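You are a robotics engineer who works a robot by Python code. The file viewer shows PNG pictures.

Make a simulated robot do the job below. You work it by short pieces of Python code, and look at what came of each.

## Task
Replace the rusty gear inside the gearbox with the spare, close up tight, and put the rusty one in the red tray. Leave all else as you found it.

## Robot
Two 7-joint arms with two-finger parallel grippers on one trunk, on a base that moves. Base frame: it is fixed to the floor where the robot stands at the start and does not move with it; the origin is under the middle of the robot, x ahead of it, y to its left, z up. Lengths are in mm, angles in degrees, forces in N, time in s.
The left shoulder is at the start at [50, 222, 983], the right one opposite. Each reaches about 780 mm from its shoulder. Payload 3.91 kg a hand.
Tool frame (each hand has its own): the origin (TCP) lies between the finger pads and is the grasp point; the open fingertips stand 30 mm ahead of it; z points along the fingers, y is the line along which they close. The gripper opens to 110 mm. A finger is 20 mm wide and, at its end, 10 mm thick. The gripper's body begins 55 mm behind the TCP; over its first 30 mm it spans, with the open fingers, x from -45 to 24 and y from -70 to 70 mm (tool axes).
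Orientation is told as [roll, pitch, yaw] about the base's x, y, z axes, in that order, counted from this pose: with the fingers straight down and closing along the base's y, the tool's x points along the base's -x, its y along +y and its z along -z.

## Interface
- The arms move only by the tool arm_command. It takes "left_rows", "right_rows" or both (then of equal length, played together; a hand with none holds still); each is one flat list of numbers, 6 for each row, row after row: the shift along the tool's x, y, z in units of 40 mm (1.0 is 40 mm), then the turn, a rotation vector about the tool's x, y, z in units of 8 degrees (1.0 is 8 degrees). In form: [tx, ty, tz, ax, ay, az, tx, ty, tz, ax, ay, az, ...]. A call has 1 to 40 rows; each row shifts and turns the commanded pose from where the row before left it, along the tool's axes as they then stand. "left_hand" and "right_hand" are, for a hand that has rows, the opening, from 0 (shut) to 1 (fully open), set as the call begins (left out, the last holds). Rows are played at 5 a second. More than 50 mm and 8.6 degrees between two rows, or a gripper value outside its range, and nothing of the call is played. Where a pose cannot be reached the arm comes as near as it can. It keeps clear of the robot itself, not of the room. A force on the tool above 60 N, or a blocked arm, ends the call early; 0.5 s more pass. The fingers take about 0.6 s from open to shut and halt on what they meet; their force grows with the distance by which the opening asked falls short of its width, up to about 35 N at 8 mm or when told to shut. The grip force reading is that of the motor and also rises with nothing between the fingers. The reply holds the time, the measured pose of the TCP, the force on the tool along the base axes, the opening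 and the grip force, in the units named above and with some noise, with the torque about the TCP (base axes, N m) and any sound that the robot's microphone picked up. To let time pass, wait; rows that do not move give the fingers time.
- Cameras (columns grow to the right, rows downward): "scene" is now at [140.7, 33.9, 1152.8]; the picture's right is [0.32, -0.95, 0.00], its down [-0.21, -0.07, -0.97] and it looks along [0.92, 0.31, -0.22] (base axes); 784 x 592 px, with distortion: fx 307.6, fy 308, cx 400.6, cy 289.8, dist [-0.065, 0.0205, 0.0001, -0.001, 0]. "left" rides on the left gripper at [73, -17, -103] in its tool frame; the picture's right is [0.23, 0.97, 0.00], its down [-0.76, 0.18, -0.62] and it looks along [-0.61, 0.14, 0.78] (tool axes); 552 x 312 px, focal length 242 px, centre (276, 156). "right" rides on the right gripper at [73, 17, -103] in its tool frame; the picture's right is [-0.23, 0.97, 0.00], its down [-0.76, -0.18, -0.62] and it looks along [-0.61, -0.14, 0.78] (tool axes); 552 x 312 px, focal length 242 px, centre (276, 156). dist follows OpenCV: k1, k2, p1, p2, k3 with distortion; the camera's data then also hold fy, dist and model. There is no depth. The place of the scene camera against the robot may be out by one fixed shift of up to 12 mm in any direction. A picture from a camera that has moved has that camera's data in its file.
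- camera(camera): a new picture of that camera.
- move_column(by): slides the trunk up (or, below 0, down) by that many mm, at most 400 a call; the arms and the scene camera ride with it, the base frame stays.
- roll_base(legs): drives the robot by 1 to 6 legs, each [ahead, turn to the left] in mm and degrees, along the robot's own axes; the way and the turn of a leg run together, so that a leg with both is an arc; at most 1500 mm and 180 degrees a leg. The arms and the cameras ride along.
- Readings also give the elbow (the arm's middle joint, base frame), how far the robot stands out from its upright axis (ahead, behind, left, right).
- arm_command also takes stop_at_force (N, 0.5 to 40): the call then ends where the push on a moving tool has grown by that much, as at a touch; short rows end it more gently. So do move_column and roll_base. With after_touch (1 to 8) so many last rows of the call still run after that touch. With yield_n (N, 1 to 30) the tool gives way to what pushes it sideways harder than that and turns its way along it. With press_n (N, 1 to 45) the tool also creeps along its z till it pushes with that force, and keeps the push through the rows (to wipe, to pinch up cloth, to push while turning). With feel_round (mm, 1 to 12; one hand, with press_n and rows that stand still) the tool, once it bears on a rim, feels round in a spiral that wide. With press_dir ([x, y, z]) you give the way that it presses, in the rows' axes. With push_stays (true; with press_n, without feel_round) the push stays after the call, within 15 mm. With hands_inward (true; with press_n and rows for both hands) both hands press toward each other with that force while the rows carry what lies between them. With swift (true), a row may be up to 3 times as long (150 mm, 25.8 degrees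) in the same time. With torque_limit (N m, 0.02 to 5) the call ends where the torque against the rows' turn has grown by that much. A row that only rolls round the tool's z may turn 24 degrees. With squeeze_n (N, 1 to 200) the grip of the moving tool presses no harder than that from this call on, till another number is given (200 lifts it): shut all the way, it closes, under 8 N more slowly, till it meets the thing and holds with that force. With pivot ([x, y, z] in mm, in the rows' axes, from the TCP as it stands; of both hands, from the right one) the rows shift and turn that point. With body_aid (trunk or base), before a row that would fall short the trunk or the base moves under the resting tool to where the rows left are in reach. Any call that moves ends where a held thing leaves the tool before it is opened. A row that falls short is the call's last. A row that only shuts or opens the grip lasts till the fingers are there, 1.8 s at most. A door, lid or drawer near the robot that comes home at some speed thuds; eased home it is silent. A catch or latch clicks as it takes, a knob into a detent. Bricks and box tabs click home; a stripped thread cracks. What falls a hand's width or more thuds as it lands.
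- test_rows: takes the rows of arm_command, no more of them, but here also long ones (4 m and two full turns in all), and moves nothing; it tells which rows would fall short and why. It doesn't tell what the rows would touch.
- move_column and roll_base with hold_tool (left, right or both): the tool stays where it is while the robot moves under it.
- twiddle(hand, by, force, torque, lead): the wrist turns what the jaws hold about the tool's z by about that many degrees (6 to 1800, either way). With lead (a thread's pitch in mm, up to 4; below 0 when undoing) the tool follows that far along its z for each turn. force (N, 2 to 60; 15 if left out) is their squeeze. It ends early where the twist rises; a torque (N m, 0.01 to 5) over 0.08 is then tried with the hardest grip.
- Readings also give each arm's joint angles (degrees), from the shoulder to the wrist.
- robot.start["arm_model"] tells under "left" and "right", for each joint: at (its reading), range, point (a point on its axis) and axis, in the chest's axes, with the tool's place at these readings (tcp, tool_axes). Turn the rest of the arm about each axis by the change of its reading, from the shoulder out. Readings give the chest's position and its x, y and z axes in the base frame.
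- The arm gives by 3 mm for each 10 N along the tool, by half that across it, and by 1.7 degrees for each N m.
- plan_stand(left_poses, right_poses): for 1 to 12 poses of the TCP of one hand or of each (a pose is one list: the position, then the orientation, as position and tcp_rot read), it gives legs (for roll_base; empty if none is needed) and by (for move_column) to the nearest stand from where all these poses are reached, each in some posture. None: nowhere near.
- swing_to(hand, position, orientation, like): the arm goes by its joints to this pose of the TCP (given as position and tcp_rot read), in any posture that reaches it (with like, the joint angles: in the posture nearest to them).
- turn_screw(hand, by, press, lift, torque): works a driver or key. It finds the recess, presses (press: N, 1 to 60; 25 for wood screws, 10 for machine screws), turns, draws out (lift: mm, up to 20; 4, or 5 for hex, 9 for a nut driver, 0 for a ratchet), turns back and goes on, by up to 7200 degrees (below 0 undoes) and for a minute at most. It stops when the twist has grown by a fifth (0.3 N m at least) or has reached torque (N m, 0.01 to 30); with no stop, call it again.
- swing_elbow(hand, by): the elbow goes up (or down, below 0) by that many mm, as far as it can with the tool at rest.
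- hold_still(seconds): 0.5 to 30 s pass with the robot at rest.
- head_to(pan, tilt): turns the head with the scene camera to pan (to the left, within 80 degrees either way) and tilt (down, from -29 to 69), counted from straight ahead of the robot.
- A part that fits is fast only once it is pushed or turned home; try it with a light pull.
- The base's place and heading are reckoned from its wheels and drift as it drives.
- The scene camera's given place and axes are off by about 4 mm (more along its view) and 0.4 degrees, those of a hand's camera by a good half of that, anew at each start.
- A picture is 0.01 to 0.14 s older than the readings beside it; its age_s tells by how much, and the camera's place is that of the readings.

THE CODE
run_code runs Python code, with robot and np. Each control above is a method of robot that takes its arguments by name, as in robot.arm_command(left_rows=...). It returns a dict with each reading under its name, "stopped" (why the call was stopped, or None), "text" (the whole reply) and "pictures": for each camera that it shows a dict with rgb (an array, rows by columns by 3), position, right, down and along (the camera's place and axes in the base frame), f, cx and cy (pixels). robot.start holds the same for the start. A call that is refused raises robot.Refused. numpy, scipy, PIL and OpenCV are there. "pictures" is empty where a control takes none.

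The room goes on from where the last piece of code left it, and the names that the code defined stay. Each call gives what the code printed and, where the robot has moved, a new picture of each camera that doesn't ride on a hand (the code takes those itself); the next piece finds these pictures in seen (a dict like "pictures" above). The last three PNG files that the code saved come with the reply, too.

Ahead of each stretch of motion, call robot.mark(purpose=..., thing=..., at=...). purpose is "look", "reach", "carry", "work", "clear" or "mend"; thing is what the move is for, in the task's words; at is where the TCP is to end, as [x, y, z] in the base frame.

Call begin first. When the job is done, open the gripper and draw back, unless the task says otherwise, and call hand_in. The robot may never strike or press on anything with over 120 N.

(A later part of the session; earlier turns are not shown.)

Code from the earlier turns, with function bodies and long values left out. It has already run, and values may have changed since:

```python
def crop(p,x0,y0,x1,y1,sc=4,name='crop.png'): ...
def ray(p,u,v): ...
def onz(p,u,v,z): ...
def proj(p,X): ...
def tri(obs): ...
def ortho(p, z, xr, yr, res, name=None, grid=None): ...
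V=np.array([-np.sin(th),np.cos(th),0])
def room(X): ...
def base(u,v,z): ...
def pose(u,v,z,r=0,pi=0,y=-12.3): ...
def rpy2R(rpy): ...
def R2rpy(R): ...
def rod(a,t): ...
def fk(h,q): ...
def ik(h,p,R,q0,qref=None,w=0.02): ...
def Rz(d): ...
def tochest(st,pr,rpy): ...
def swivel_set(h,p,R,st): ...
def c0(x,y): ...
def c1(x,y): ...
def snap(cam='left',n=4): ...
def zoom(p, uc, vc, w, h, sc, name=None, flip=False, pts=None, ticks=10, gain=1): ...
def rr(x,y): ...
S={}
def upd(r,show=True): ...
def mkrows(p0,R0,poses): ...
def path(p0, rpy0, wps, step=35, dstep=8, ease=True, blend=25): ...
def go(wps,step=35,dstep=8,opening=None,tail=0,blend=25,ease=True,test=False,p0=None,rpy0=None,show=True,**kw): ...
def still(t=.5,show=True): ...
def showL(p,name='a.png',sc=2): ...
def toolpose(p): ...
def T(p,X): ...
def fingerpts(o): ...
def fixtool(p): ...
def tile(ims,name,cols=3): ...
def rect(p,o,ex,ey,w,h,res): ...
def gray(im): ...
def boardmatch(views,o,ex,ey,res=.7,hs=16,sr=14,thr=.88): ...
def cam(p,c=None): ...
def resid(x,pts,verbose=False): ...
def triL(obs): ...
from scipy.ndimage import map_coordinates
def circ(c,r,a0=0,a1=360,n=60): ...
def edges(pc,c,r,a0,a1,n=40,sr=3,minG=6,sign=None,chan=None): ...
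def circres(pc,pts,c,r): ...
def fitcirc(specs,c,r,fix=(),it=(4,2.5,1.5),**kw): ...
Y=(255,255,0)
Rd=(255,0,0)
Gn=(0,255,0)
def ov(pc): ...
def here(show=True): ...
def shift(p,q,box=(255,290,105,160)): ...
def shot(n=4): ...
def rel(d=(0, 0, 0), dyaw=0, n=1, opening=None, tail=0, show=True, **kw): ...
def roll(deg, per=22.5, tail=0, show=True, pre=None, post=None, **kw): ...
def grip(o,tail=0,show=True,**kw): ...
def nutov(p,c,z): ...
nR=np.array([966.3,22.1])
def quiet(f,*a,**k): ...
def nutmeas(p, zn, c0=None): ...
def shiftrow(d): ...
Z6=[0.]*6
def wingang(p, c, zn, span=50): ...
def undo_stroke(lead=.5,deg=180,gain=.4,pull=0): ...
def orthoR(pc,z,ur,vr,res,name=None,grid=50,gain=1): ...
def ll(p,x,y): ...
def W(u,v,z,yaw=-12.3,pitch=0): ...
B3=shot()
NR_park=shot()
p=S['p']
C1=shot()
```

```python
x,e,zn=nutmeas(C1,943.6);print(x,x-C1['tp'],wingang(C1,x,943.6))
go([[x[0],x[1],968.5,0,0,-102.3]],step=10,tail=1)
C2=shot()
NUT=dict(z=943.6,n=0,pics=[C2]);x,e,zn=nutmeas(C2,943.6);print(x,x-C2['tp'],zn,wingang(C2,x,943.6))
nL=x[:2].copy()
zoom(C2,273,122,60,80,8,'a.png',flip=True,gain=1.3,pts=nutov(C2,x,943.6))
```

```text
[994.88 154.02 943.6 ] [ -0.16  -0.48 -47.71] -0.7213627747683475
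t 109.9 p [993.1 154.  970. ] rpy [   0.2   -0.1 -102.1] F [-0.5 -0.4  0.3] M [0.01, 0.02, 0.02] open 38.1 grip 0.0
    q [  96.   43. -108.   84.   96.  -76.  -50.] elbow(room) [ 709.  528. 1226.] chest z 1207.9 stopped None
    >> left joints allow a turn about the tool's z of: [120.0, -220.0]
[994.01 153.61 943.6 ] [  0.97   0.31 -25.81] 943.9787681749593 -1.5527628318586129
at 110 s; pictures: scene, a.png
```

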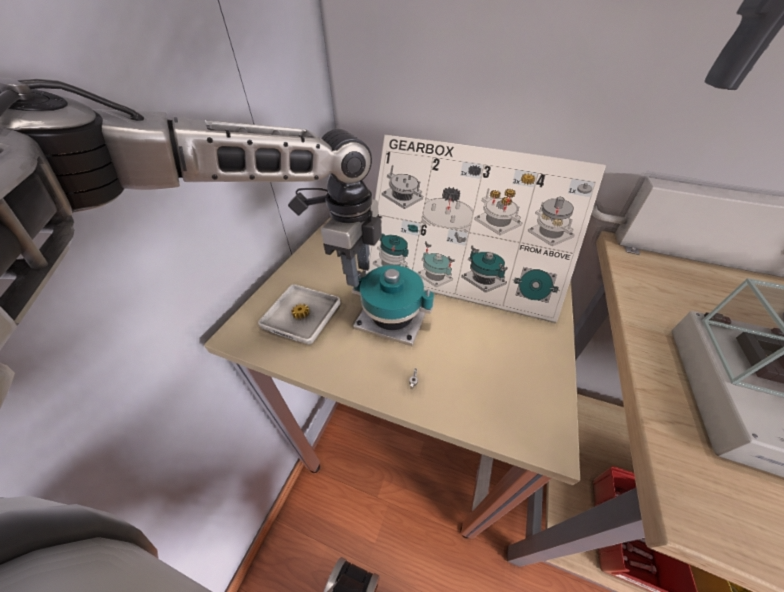

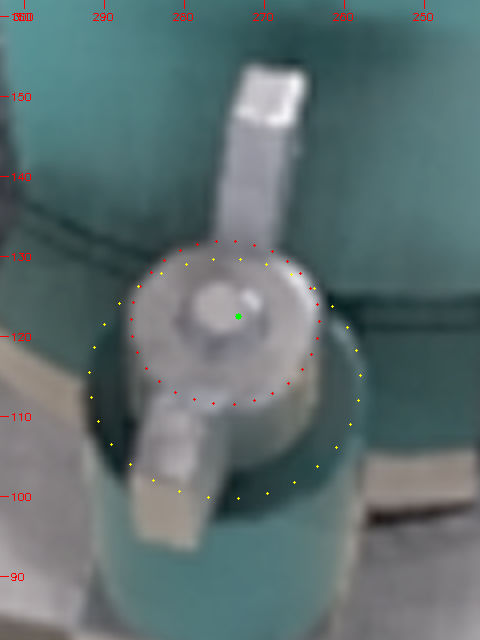

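```python
robot.mark(purpose='work',thing='left wing nut (undo)',at=[994,154,968])
upd(robot.arm_command(left_rows=[float(v) for v in shiftrow([.8,.3,-.9])]+Z6*2,left_hand=0))
roll(2.5,2.5,tail=2)
roll(177.5,22.5,torque_limit=1.5)
NUT['z']+=.5;NUT['n']=1
grip(38,show=False);roll(-180,22.5,post=[0,0,-.5/40,0,0,0],show=False);NUT['pics'].append(shot(2))
for i in range(4):
    if undo_stroke(): break
tile([zoom(p,273,122,60,80,6,flip=True,gain=1.3) for p in NUT['pics'][-6:]],'a.png',3)
```

```text
t 110.6 p [994.3 154.8 968.2] rpy [   0.1   -0.1 -102.1] F [-2.9 -0.2  1.6] M [-0.02, 0.02, 0.02] open 13.0 grip 34.9
    q [  96.   43. -108.   84.   96.  -76.  -50.] elbow(room) [ 712.  527. 1227.] chest z 1207.9 stopped None
    >> left joints allow a turn about the tool's z of: [120.0, -220.0]
t 111.3 p [994.3 154.8 968.2] rpy [   0.1   -0.2 -100. ] F [-0.5 -2.9 -0.7] M [-0.02, 0.02, -0.07] open 13.0 grip 35.1
    q [  96.   43. -108.   84.   96.  -76.  -48.] elbow(room) [ 710.  527. 1221.] chest z 1207.8 stopped None
    >> left joints allow a turn about the tool's z of: [120.0, -220.0]
t 113.4 p [994.9 157.8 969.6] rpy [ 0.  -0.1 77.9] F [0.1 4.2 3.5] M [0.08, 0.09, -0.03] open 13.0 grip 35.4
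    q [ 100.   42. -115.   84.  100.  -73.  129.] elbow(room) [ 711.  524. 1240.] chest z 1207.0 stopped None
    >> left joints allow a turn about the tool's z of: [300.0, -40.0]
2 wa -1 d [-0.36 -0.5 ] F [-3.   3.9 -1.8] Mz -0.06 op 12.7 [] | tool [995.06 155.06 967.93] nut-tool [ -0.5   -0.68 -23.33] z 944.6 by ear 944.5 q3 -107.9 elb v 527 1201.1 122.6
3 wa -1 d [-0.2  -0.27] F [-2.1  3.9  1.7] Mz 0.01 op 12.5 [] | tool [994.4  154.17 969.48] nut-tool [  0.33   0.09 -24.38] z 945.1 by ear 945.1 q3 -107.8 elb v 526 1201.5 128.6
4 wa -12 d [0.13 0.03] F [1.5 6.7 5.3] Mz -0.05 op 12.7 [] | tool [993.66 153.93 970.98] nut-tool [  0.36  -0.43 -25.38] z 945.6 by ear 945.8 q3 -106.8 elb v 529 1202.8 135.4
5 wa 10 d [ 0.14 -0.17] F [-0.4  5.8  2. ] Mz -0.04 op 12.0 [] | tool [995.46 153.7  971.58] nut-tool [ -0.59   0.18 -25.48] z 946.1 by ear 946.2 q3 -105.8 elb v 527 1205.5 142.0
at 142 s; pictures: scene, a.png
```

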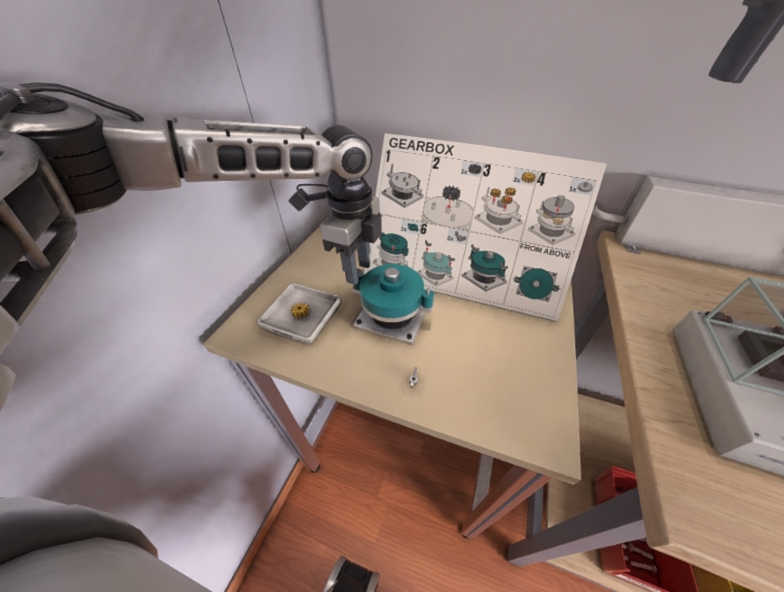

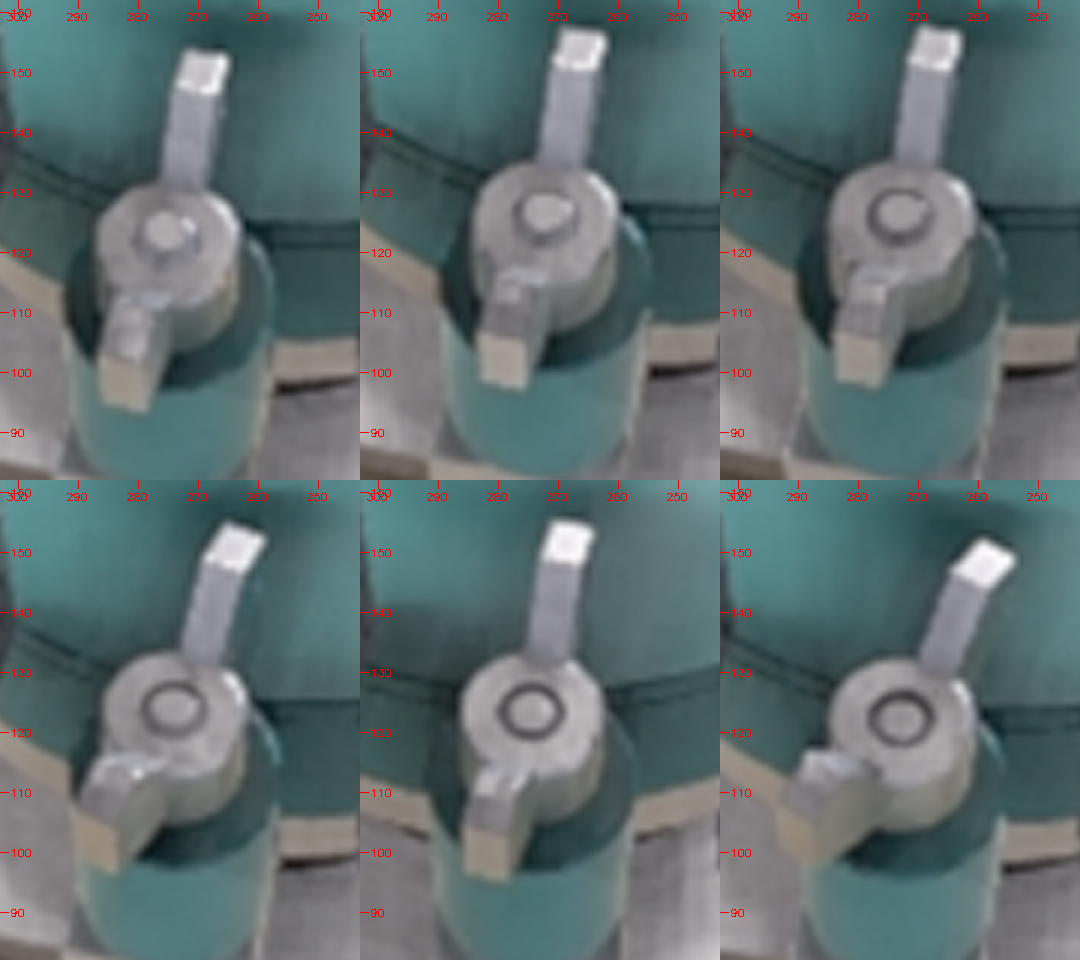

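```python
def wingang(p,c,zn,span=45):
    pc=cam(p);yaw=R2rpy(p['tR'])[2];img=p['rgb'].astype(float);A=np.arange(-span,span+.1,1.);col=[]
    for a in A:
        e=np.array([np.cos(np.radians(yaw+a)),np.sin(np.radians(yaw+a)),0])
        uv=proj(pc,[np.r_[c[:2],zn+h]+r*e for r,h in((10,4),(11,6),(12,8),(13,9.5),(14,10.3),(15,10.3),(16,10.3))])
        v=np.array([map_coordinates(img[...,k],[uv[:,1],uv[:,0]],order=1) for k in range(3)]).T
        col.append(((v.max(1)-v.min(1))/(v.max(1)+20)).mean())
    col=np.array(col);w=np.median(col)-col;w=np.clip(w-.5*w.max(),0,None)
    return float(w@A/w.sum())
print([round(wingang(p,nutmeas(p,z)[0],z),1) for p,z in zip(NUT['pics'],943.6+.5*np.arange(6))])
done=False
for i in range(3):
    if undo_stroke(): done=True;break
for i in range(3):
    if done or undo_stroke(pull=3.0): break
tile([zoom(p,273,122,60,80,6,flip=True,gain=1.3) for p in NUT['pics'][-6:]],'a.png',3)
```

```text
[-1.4, -0.9, -0.6, -11.9, -1.9, -21.8]
6 wa -22 d [-0.24  0.07] F [1.4 4.4 2. ] Mz -0.02 op 12.7 [] | tool [992.45 153.09 970.58] nut-tool [ -0.08   0.89 -23.98] z 946.6 by ear 946.8 q3 -105.0 elb v 528 1204.3 148.6
7 wa 1 d [-0.03  0.36] F [2.7 4.  0.1] Mz -0.06 op 13.0 [] | tool [992.36 153.81 971.45] nut-tool [  0.67   0.67 -24.35] z 947.1 by ear 943.0 q3 -104.0 elb v 528 1203.1 155.1
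8 wa -1 d [0.27 0.27] F [0.6 3.5 2.3] Mz -0.04 op 12.9 [] | tool [995.38 154.29 972.09] nut-tool [ -1.01  -0.45 -24.49] z 947.6 by ear 944.7 q3 -102.4 elb v 530 1206.6 161.3
9 free? [2.  4.6 0. ] None []
t 164.5 p [995.  155.2 974.7] rpy [ 0.  -0.1 54.2] F [2.  4.6 0. ] M [0.06, 0.02, -0.01] open 12.9 grip 34.7
    q [  96.   43. -107.   85.   96.  -78.  106.] elbow(room) [ 706.  527. 1226.] chest z 1203.4 stopped None
    >> left joints allow a turn about the tool's z of: [270.0, -70.0]
at 165 s; pictures: scene, a.png
```

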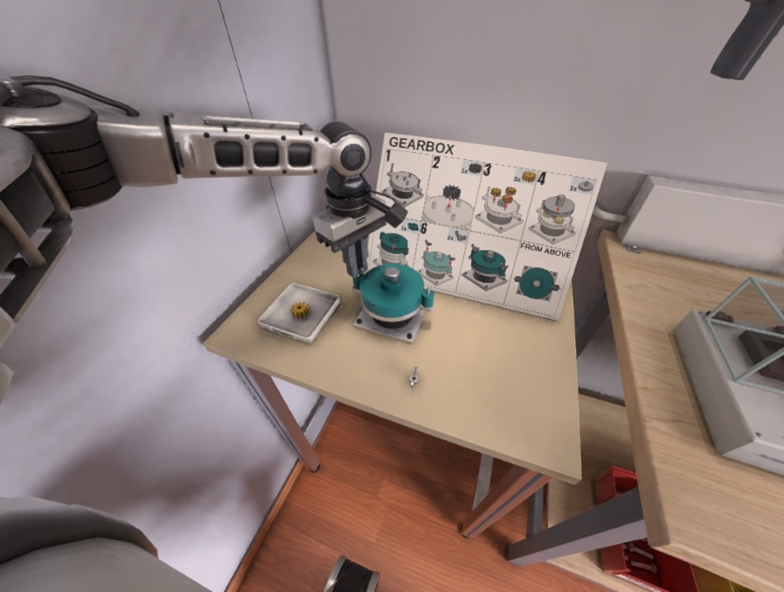

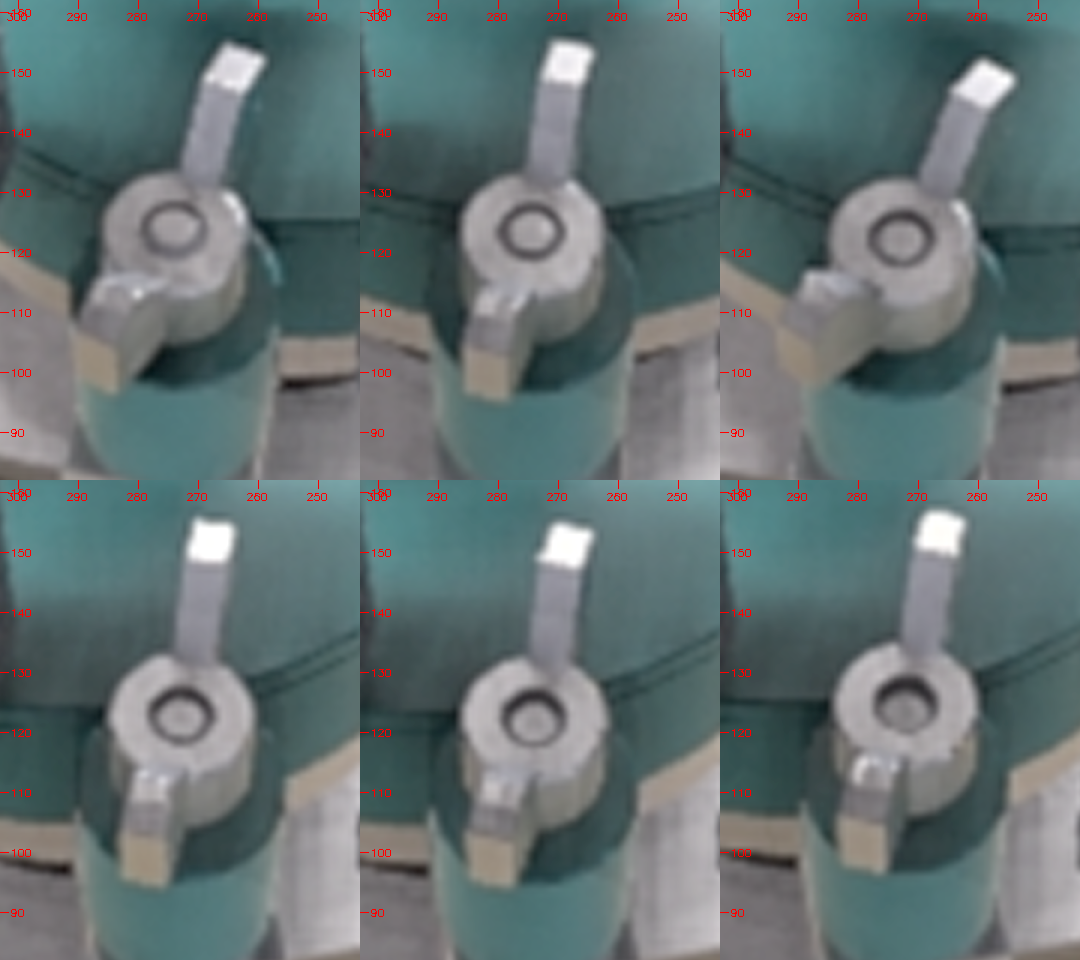

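```python
B0=shot()
robot.mark(purpose='carry',thing='left wing nut',at=list(map(float,base(815,272,884))))
rel([0.3,0.7,13],0,6,stop_at_force=8,tail=1)
B1=shot()
tile([zoom(p,273,112,80,100,7,flip=True,gain=1.3) for p in (B0,B1)],'a.png',2)
```

```text
t 166.2 p [995.5 154.6 988.7] rpy [-0.3  0.2 53.7] F [-0.2  0.3  0.3] M [-0.03, 0.0, -0.02] open 12.9 grip 35.3
    q [  97.   44. -106.   85.   96.  -80.  106.] elbow(room) [ 707.  531. 1226.] chest z 1203.4 stopped None
    >> left joints allow a turn about the tool's z of: [270.0, -70.0]
at 166 s; pictures: scene, a.png
```

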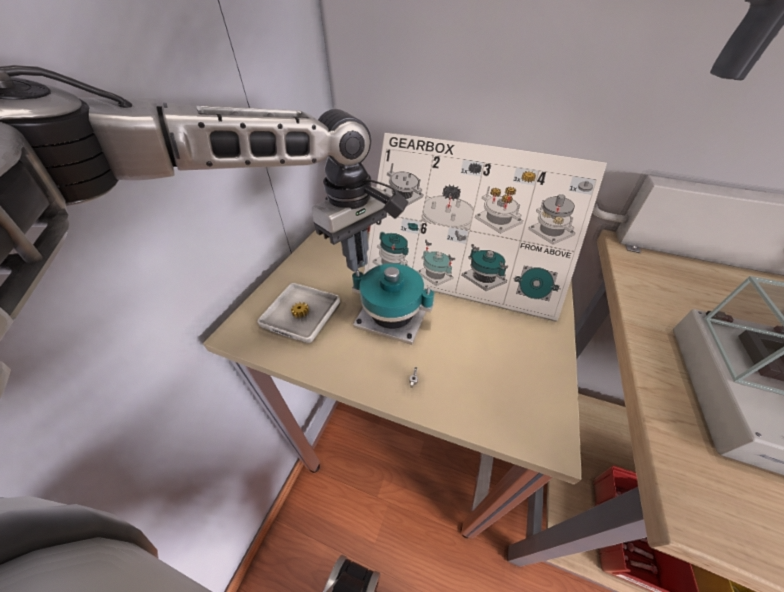

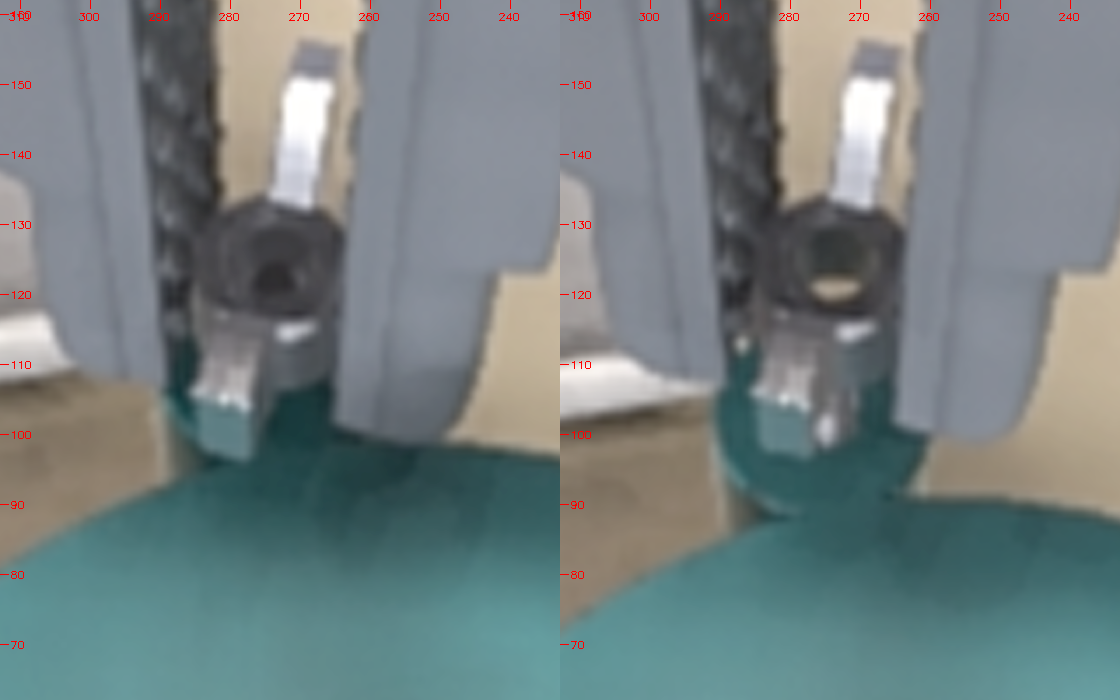

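```python
def elbow_worst(p,R=None):
    r=S['r'];ax=np.array(r['chest axes']);sh=np.array(r['chest position'])+50*ax[0]+222*ax[1]
    w=np.array(p[:3],float)-190*(rpy2R(p[3:]) if R is None else R)[:,2];d=w-sh;L=np.linalg.norm(d);n=d/L
    a=(298**2-289**2+L*L)/(2*L);h=np.sqrt(max(298**2-a*a,0));return float((sh+a*n)@V+h*np.sqrt(1-(n@V)**2)),L
wps=[W(935,355,1015,45),W(870,280,1015,15),W(815,275,960,-10),W(815,275,888)]
print([np.round(elbow_worst(w)) for w in wps],elbow_worst(W(880,475,890)))
go(wps,step=25,dstep=8.3,blend=35)
shot(1)
rel([0,0,-10],0,7,stop_at_force=2.5)
```

```text
[array([532., 455.]), array([523., 394.]), array([538., 344.]), array([532., 363.])] (592.2909181688124, np.float64(440.2669654699588))
t 169.2 p [853.3  95.4 886.4] rpy [  0.3   0.2 -12.3] F [-0.4 -0.5 -0.1] M [0.0, 0.0, 0.01] open 12.9 grip 35.3
    q [  88.   41. -113.  111.   80.  -69.   72.] elbow(room) [ 715.  523. 1187.] chest z 1202.2 stopped None
    >> left joints allow a turn about the tool's z of: [240.0, -100.0]
t 170.9 p [855.4  94.7 880.4] rpy [  0.2   0.2 -12.3] F [ 0.3 -0.4  0. ] M [-0.01, 0.01, -0.01] open 12.9 grip 35.1
    q [  87.   41. -113.  111.   79.  -68.   72.] elbow(room) [ 714.  520. 1185.] chest z 1202.2 stopped stopped in row 6 (left hand): the force on the tool changed by as much as was asked; the commanded pose now lies on the row's line, as far along as the tool got
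    >> left joints allow a turn about the tool's z of: [240.0, -100.0]
    >> stopped in row 6 (left hand): the force on the tool changed by as much as was asked; the commanded pose now lies on the row's line, as far along as the tool got
at 171 s; pictures: scene
```

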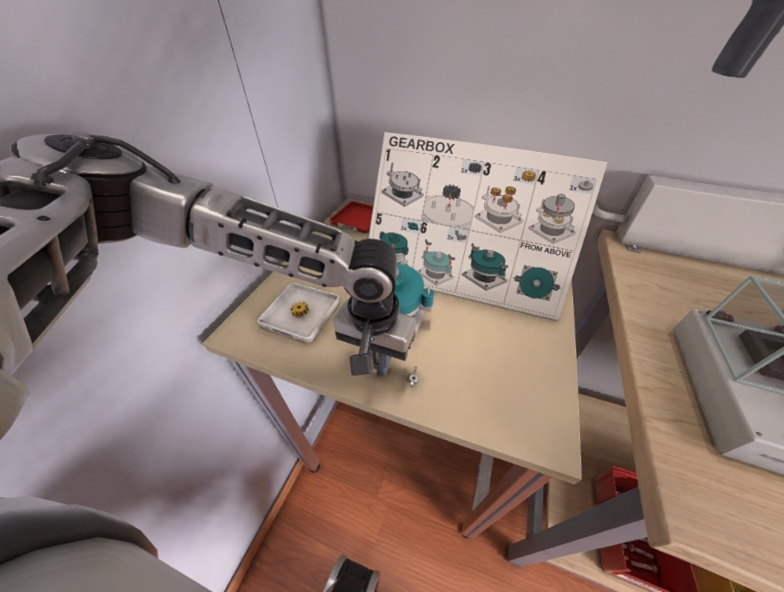

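```python
robot.mark(purpose='clear',thing='left wing nut',at=[855,95,930])
grip(58,show=False)
NL_park=shot();print(NL_park['tp'],R2rpy(NL_park['tR']))
C=(nL+nR)/2;print(C)
robot.mark(purpose='reach',thing='gearbox cover',at=[980,88,968])
p=S['p']
go([[p[0],p[1],985,0,0,-12.3],[930,88,1018,0,0,-12.3],[C[0],C[1],1018,0,0,-12.3],[C[0],C[1],1002,0,0,-12.3]],step=30,blend=35,tail=1)
D1=shot();d1=cam(D1)
def covov(pc,C,dz=0,ang=77.7):
    e=np.array([np.cos(np.radians(ang)),np.sin(np.radians(ang))])*68.2
    return [(proj(pc,circ([*C,935.6+dz],57.8,n=150)),Y),(proj(pc,circ([*(C+e),935.6+dz],10.5)),Y),(proj(pc,circ([*(C-e),935.6+dz],10.5)),Y),(proj(pc,circ([*C,935.6+dz],21)),Y),(proj(pc,circ([*C,949+dz],21)),Gn),(proj(pc,circ([*C,963],13)),Rd)]
zoom(d1,275,95,280,190,4.5,'a.png',flip=True,pts=covov(d1,C),ticks=20)
zoom(NL_park,273,112,80,100,7,'b.png',flip=True,gain=1.3)
```

```text
[854.29  95.29 880.84] [  0.25   0.31 -12.22]
[980.16  87.86]
t 173.8 p [ 980.1   89.4 1002.1] rpy [  0.    0.2 -12.2] F [-0.1  0.6 -0.6] M [-0.02, 0.01, -0.02] open 58.4 grip 0.0
    q [  96.   35. -102.   84.   96.  -82.   48.] elbow(room) [ 732.  495. 1231.] chest z 1204.8 stopped None
    >> left joints allow a turn about the tool's z of: [220.0, -120.0]
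at 174 s; pictures: scene, a.png, b.png
```

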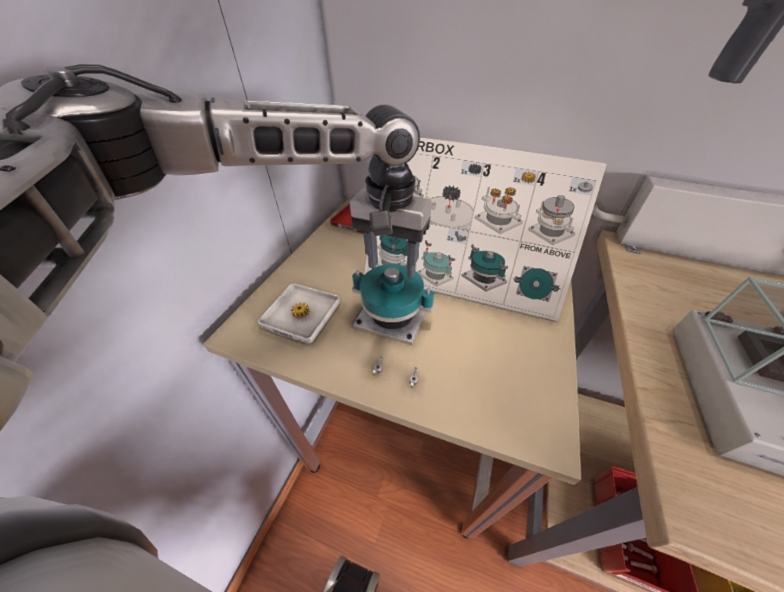

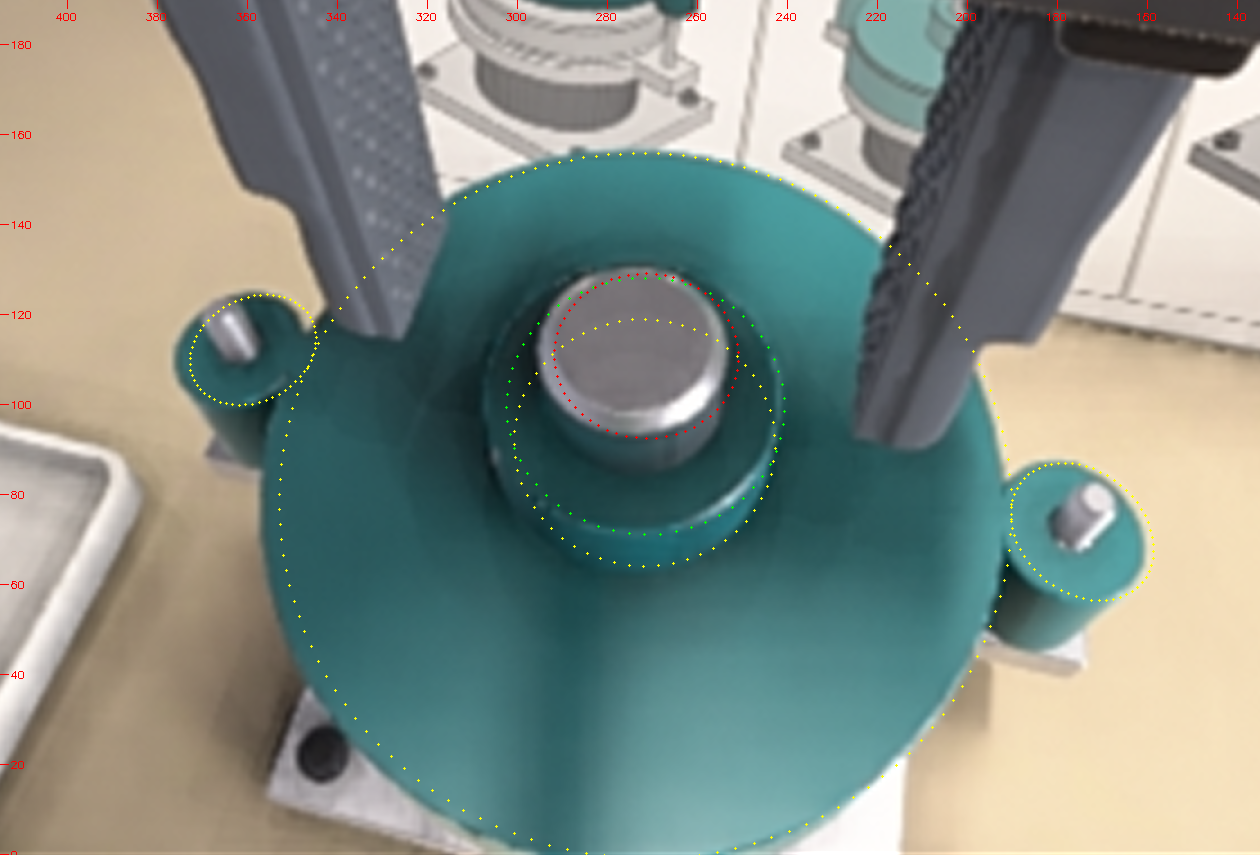

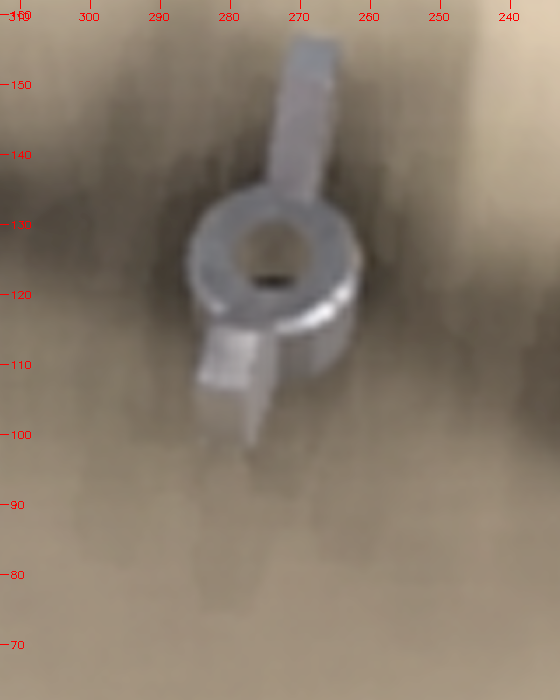

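```python
cv,E=fitcirc([(d1,-60,25),(d1,95,150),(d1,-130,-115)],[980.5,89.8,935.6],57.8,fix=(2,))
sh,E=fitcirc([(d1,-100,80)],[980.5,89.8,963],13,fix=(2,))
go([[cv[0],cv[1],968.3,0,0,-12.3]],step=12,tail=1)
D2=shot();d2=cam(D2)
cv2_,E=fitcirc([(d2,-60,25),(d2,95,260)],[*cv[:2],935.6],57.8,fix=(2,))
print('cover in tool',D2['tR'].T@(cv2_[:3]-D2['tp']))
zoom(d2,275,110,300,210,4.2,'a.png',flip=True,pts=covov(d2,cv2_[:2]),ticks=20)
```

```text
circle [980.14  89.93 935.6   58.73] n 35 mad 0.08
circle [980.92  89.84 963.    13.37] n 36 mad 0.04
t 175.2 p [979.4  88.  968.4] rpy [  0.1   0.2 -12.2] F [-0.1 -0.1 -0.3] M [-0.04, 0.02, 0.02] open 58.4 grip 0.2
    q [  93.   35. -103.   84.   94.  -79.   48.] elbow(room) [ 737.  493. 1215.] chest z 1204.8 stopped None
    >> left joints allow a turn about the tool's z of: [220.0, -120.0]
circle [980.22  89.01 935.6   58.68] n 48 mad 0.11
cover in tool [-0.08  1.03 32.88]
at 175 s; pictures: scene, a.png
```

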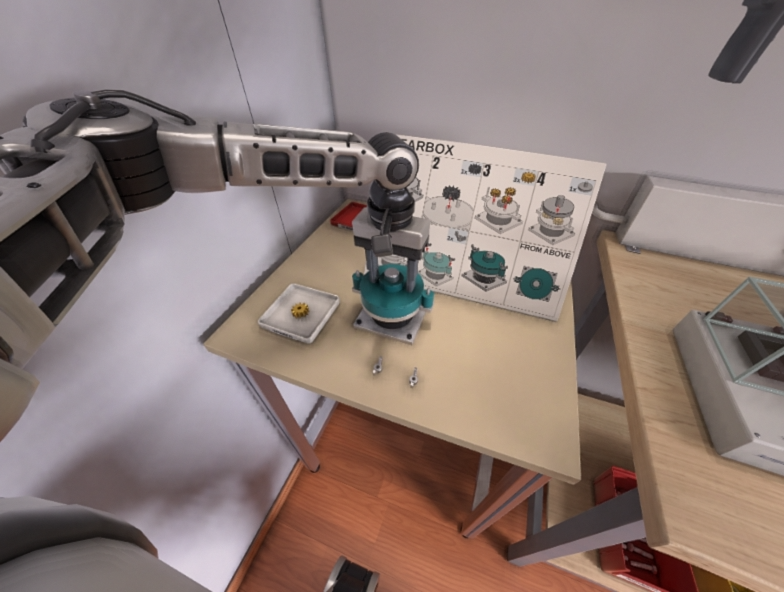

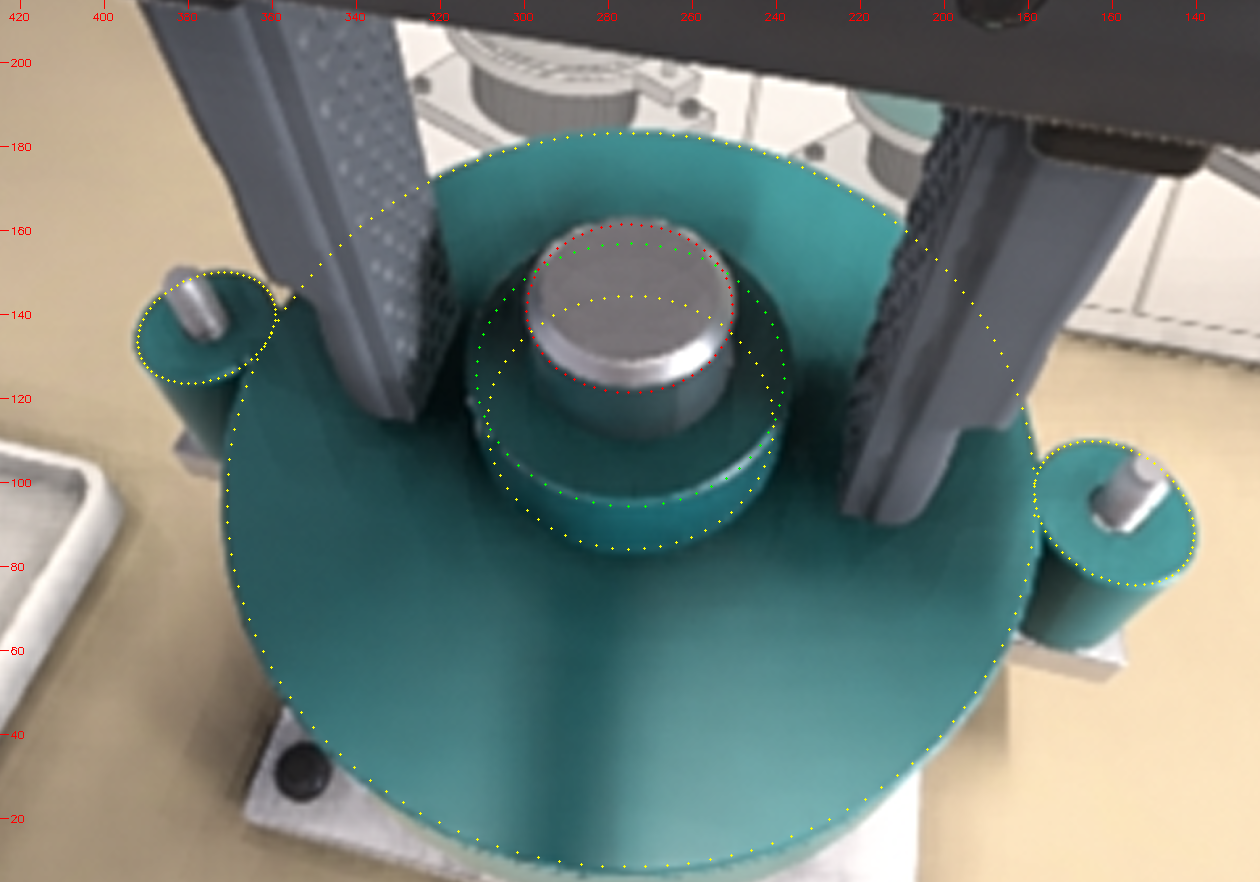

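```python
upd(robot.arm_command(left_rows=[0,1.0/40,0,0,0,0]+Z6*3,left_hand=0))
D3=shot()
robot.mark(purpose='carry',thing='gearbox cover',at=list(map(float,base(935,100,912))))
rel([0,0,18],0,6,stop_at_force=15,tail=2)
D4=shot()
tile([zoom(p,275,110,300,210,2.6,flip=True,ticks=20) for p in(D3,D4)],'a.png',2)
```

```text
t 176.4 p [979.8  90.5 969. ] rpy [  0.2  -0.3 -12.3] F [ 1.1 -0.4 -0.9] M [0.12, 0.08, 0.0] open 43.2 grip 35.2
    q [  94.   35. -105.   84.   94.  -78.   48.] elbow(room) [ 734.  492. 1215.] chest z 1203.6 stopped None
    >> left joints allow a turn about the tool's z of: [220.0, -120.0]
t 178.2 p [979.7  89.5 987.3] rpy [  0.2  -0.3 -12.3] F [-0.4 -0.6 -3. ] M [-0.02, 0.02, -0.03] open 43.2 grip 34.8
    q [  96.   35. -104.   85.   95.  -80.   48.] elbow(room) [ 730.  497. 1223.] chest z 1203.6 stopped None
    >> left joints allow a turn about the tool's z of: [220.0, -120.0]
at 178 s; pictures: scene, a.png
```

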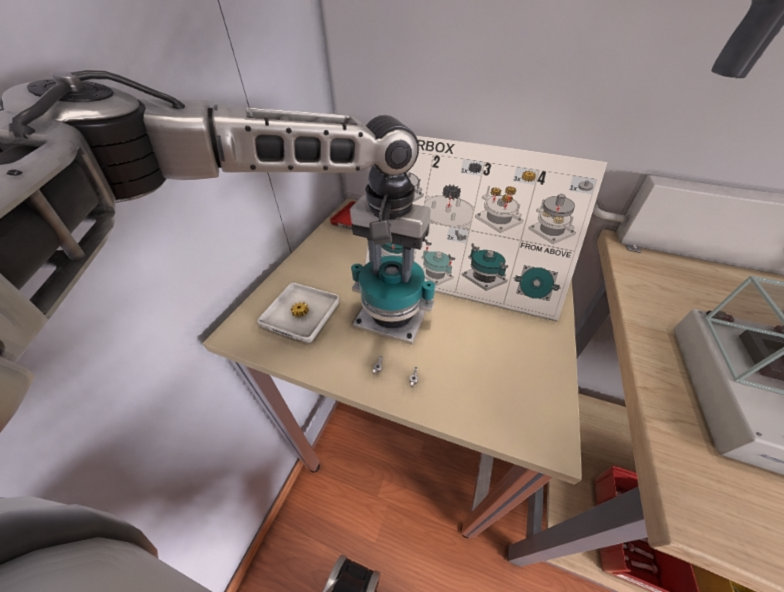

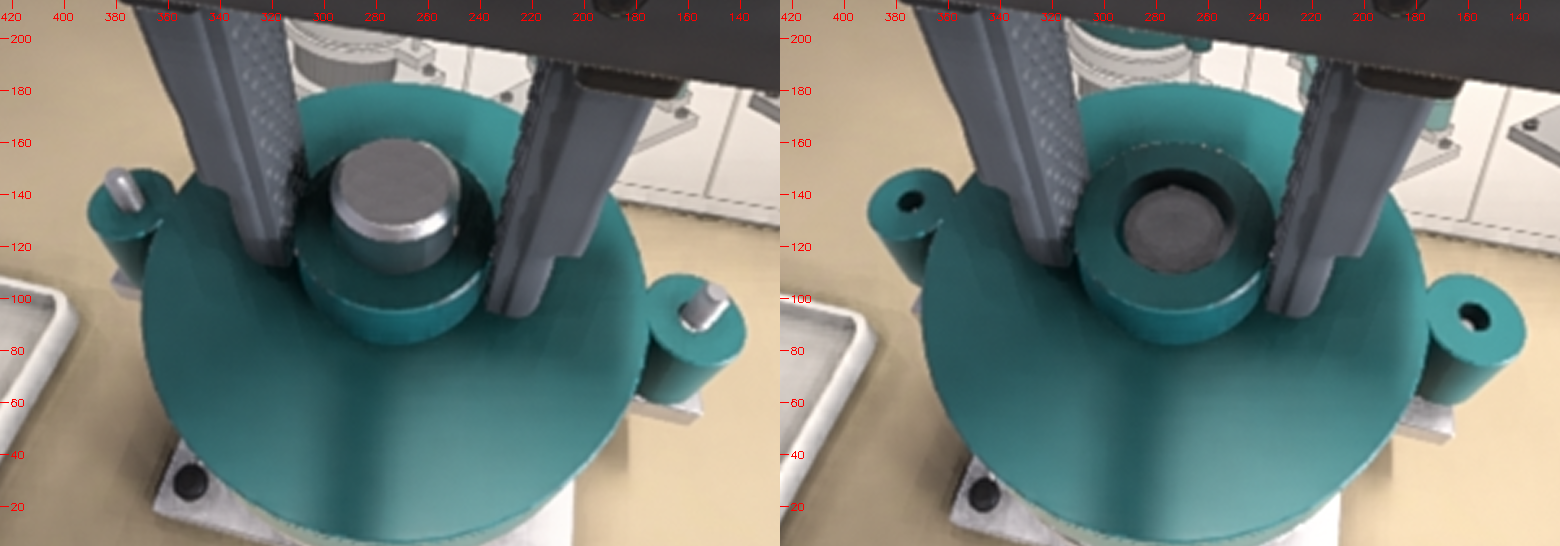

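```python
rel([0,0,25],0,5,stop_at_force=12,tail=2)
D5=shot();D5s=snap('scene')
showL(D5,'a.png');zoom(D5s,393,290,110,100,9,'b.png',gain=1.3)
```

```text
t 179.8 p [ 979.2   89.3 1013. ] rpy [  0.2  -0.3 -12.3] F [-1.1 -0.7 -3.1] M [0.02, -0.02, -0.01] open 43.2 grip 35.1
    q [  98.   36. -102.   85.   97.  -83.   48.] elbow(room) [ 729.  495. 1235.] chest z 1203.6 stopped None
    >> left joints allow a turn about the tool's z of: [220.0, -120.0]
at 180 s; pictures: scene, a.png, b.png
```

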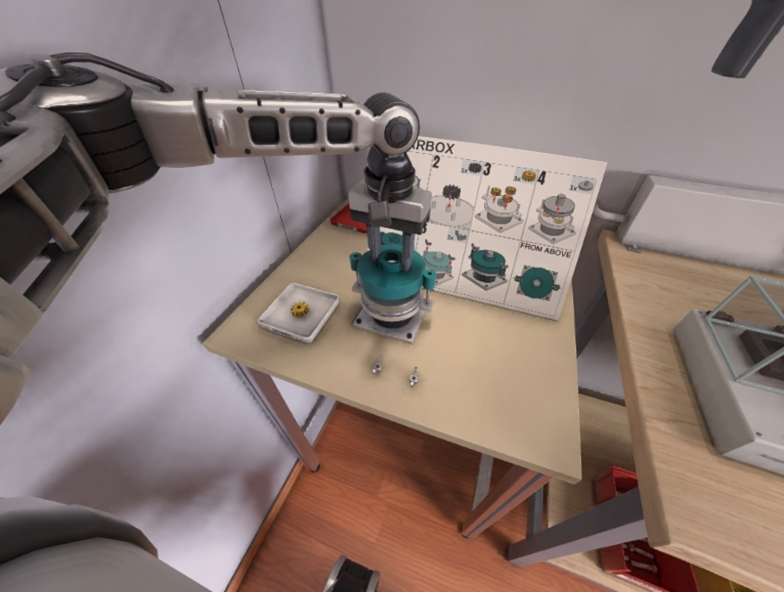

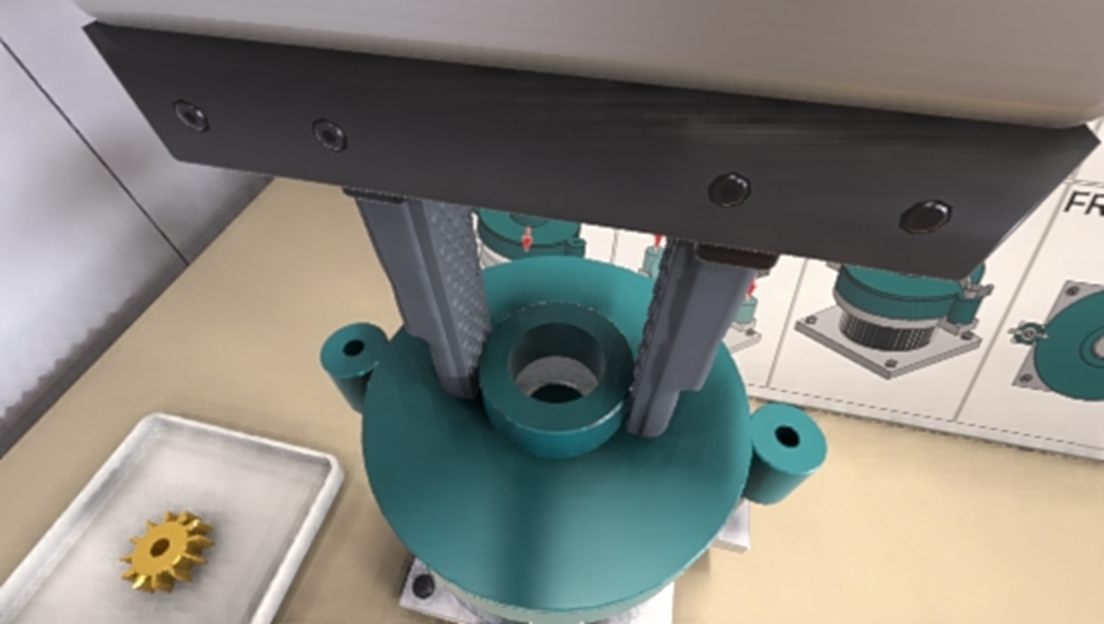

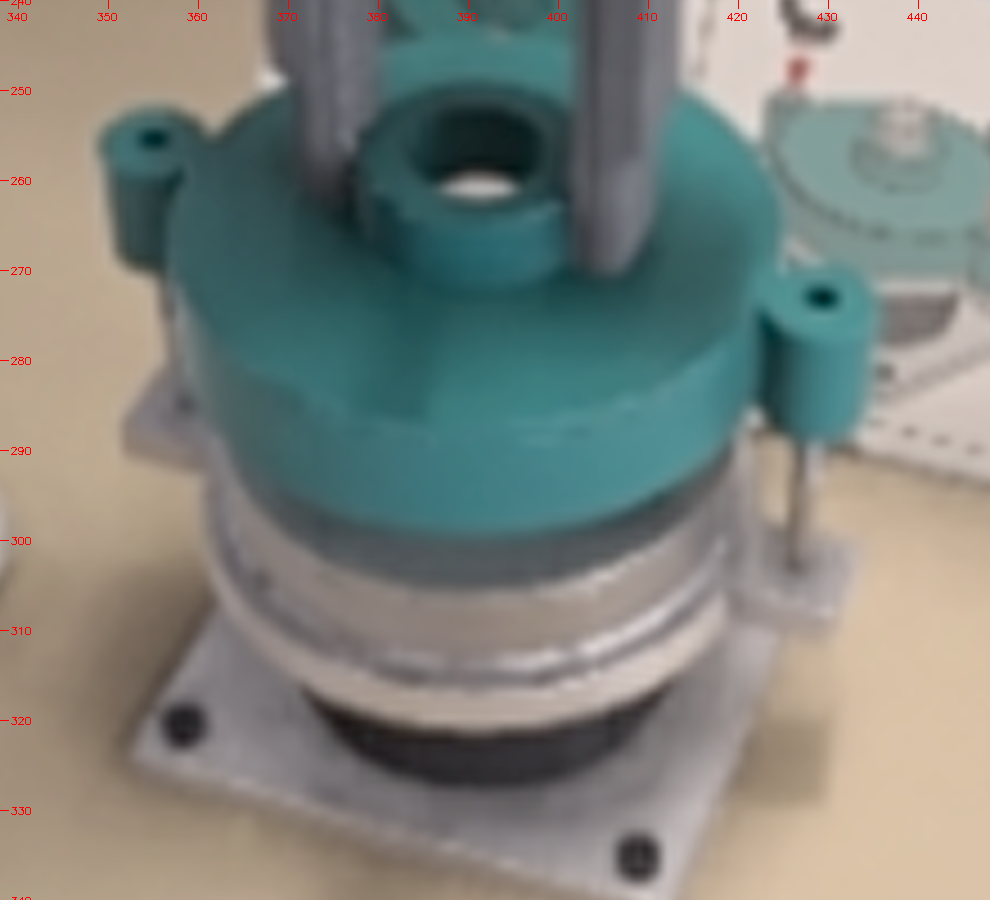

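```python
p=S['p']
go([[p[0],p[1],1048,0,0,-12.3],W(945,100,1048),W(945,100,921)],step=28,blend=30)
D6=shot(1)
rel([0,0,-16],0,8,stop_at_force=4)
D7=shot();showL(D7,'a.png');zoom(snap('scene'),393,290,110,100,9,'b.png',gain=1.3)
```

```text
t 183.0 p [ 943.7 -105.2  919.4] rpy [  0.    0.2 -12.4] F [ 0.   0.3 -3.6] M [0.01, 0.01, 0.02] open 43.2 grip 34.4
    q [  86.    1. -105.   59.   95.  -75.   57.] elbow(room) [ 776.  321. 1184.] chest z 1206.0 stopped None
    >> left joints allow a turn about the tool's z of: [230.0, -110.0]
t 185.3 p [ 943.6 -105.   909.4] rpy [  0.    0.2 -12.4] F [ 0.   0.6 -2.5] M [0.0, -0.03, 0.01] open 43.2 grip 35.0
    q [  85.    0. -105.   58.   94.  -75.   57.] elbow(room) [ 775.  321. 1173.] chest z 1205.9 stopped stopped in row 8 (left hand): the force on the tool changed by as much as was asked; the commanded pose now lies on the row's line, as far along as the tool got
    >> left joints allow a turn about the tool's z of: [220.0, -110.0]
    >> stopped in row 8 (left hand): the force on the tool changed by as much as was asked; the commanded pose now lies on the row's line, as far along as the tool got
at 185 s; pictures: scene, a.png, b.png
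```

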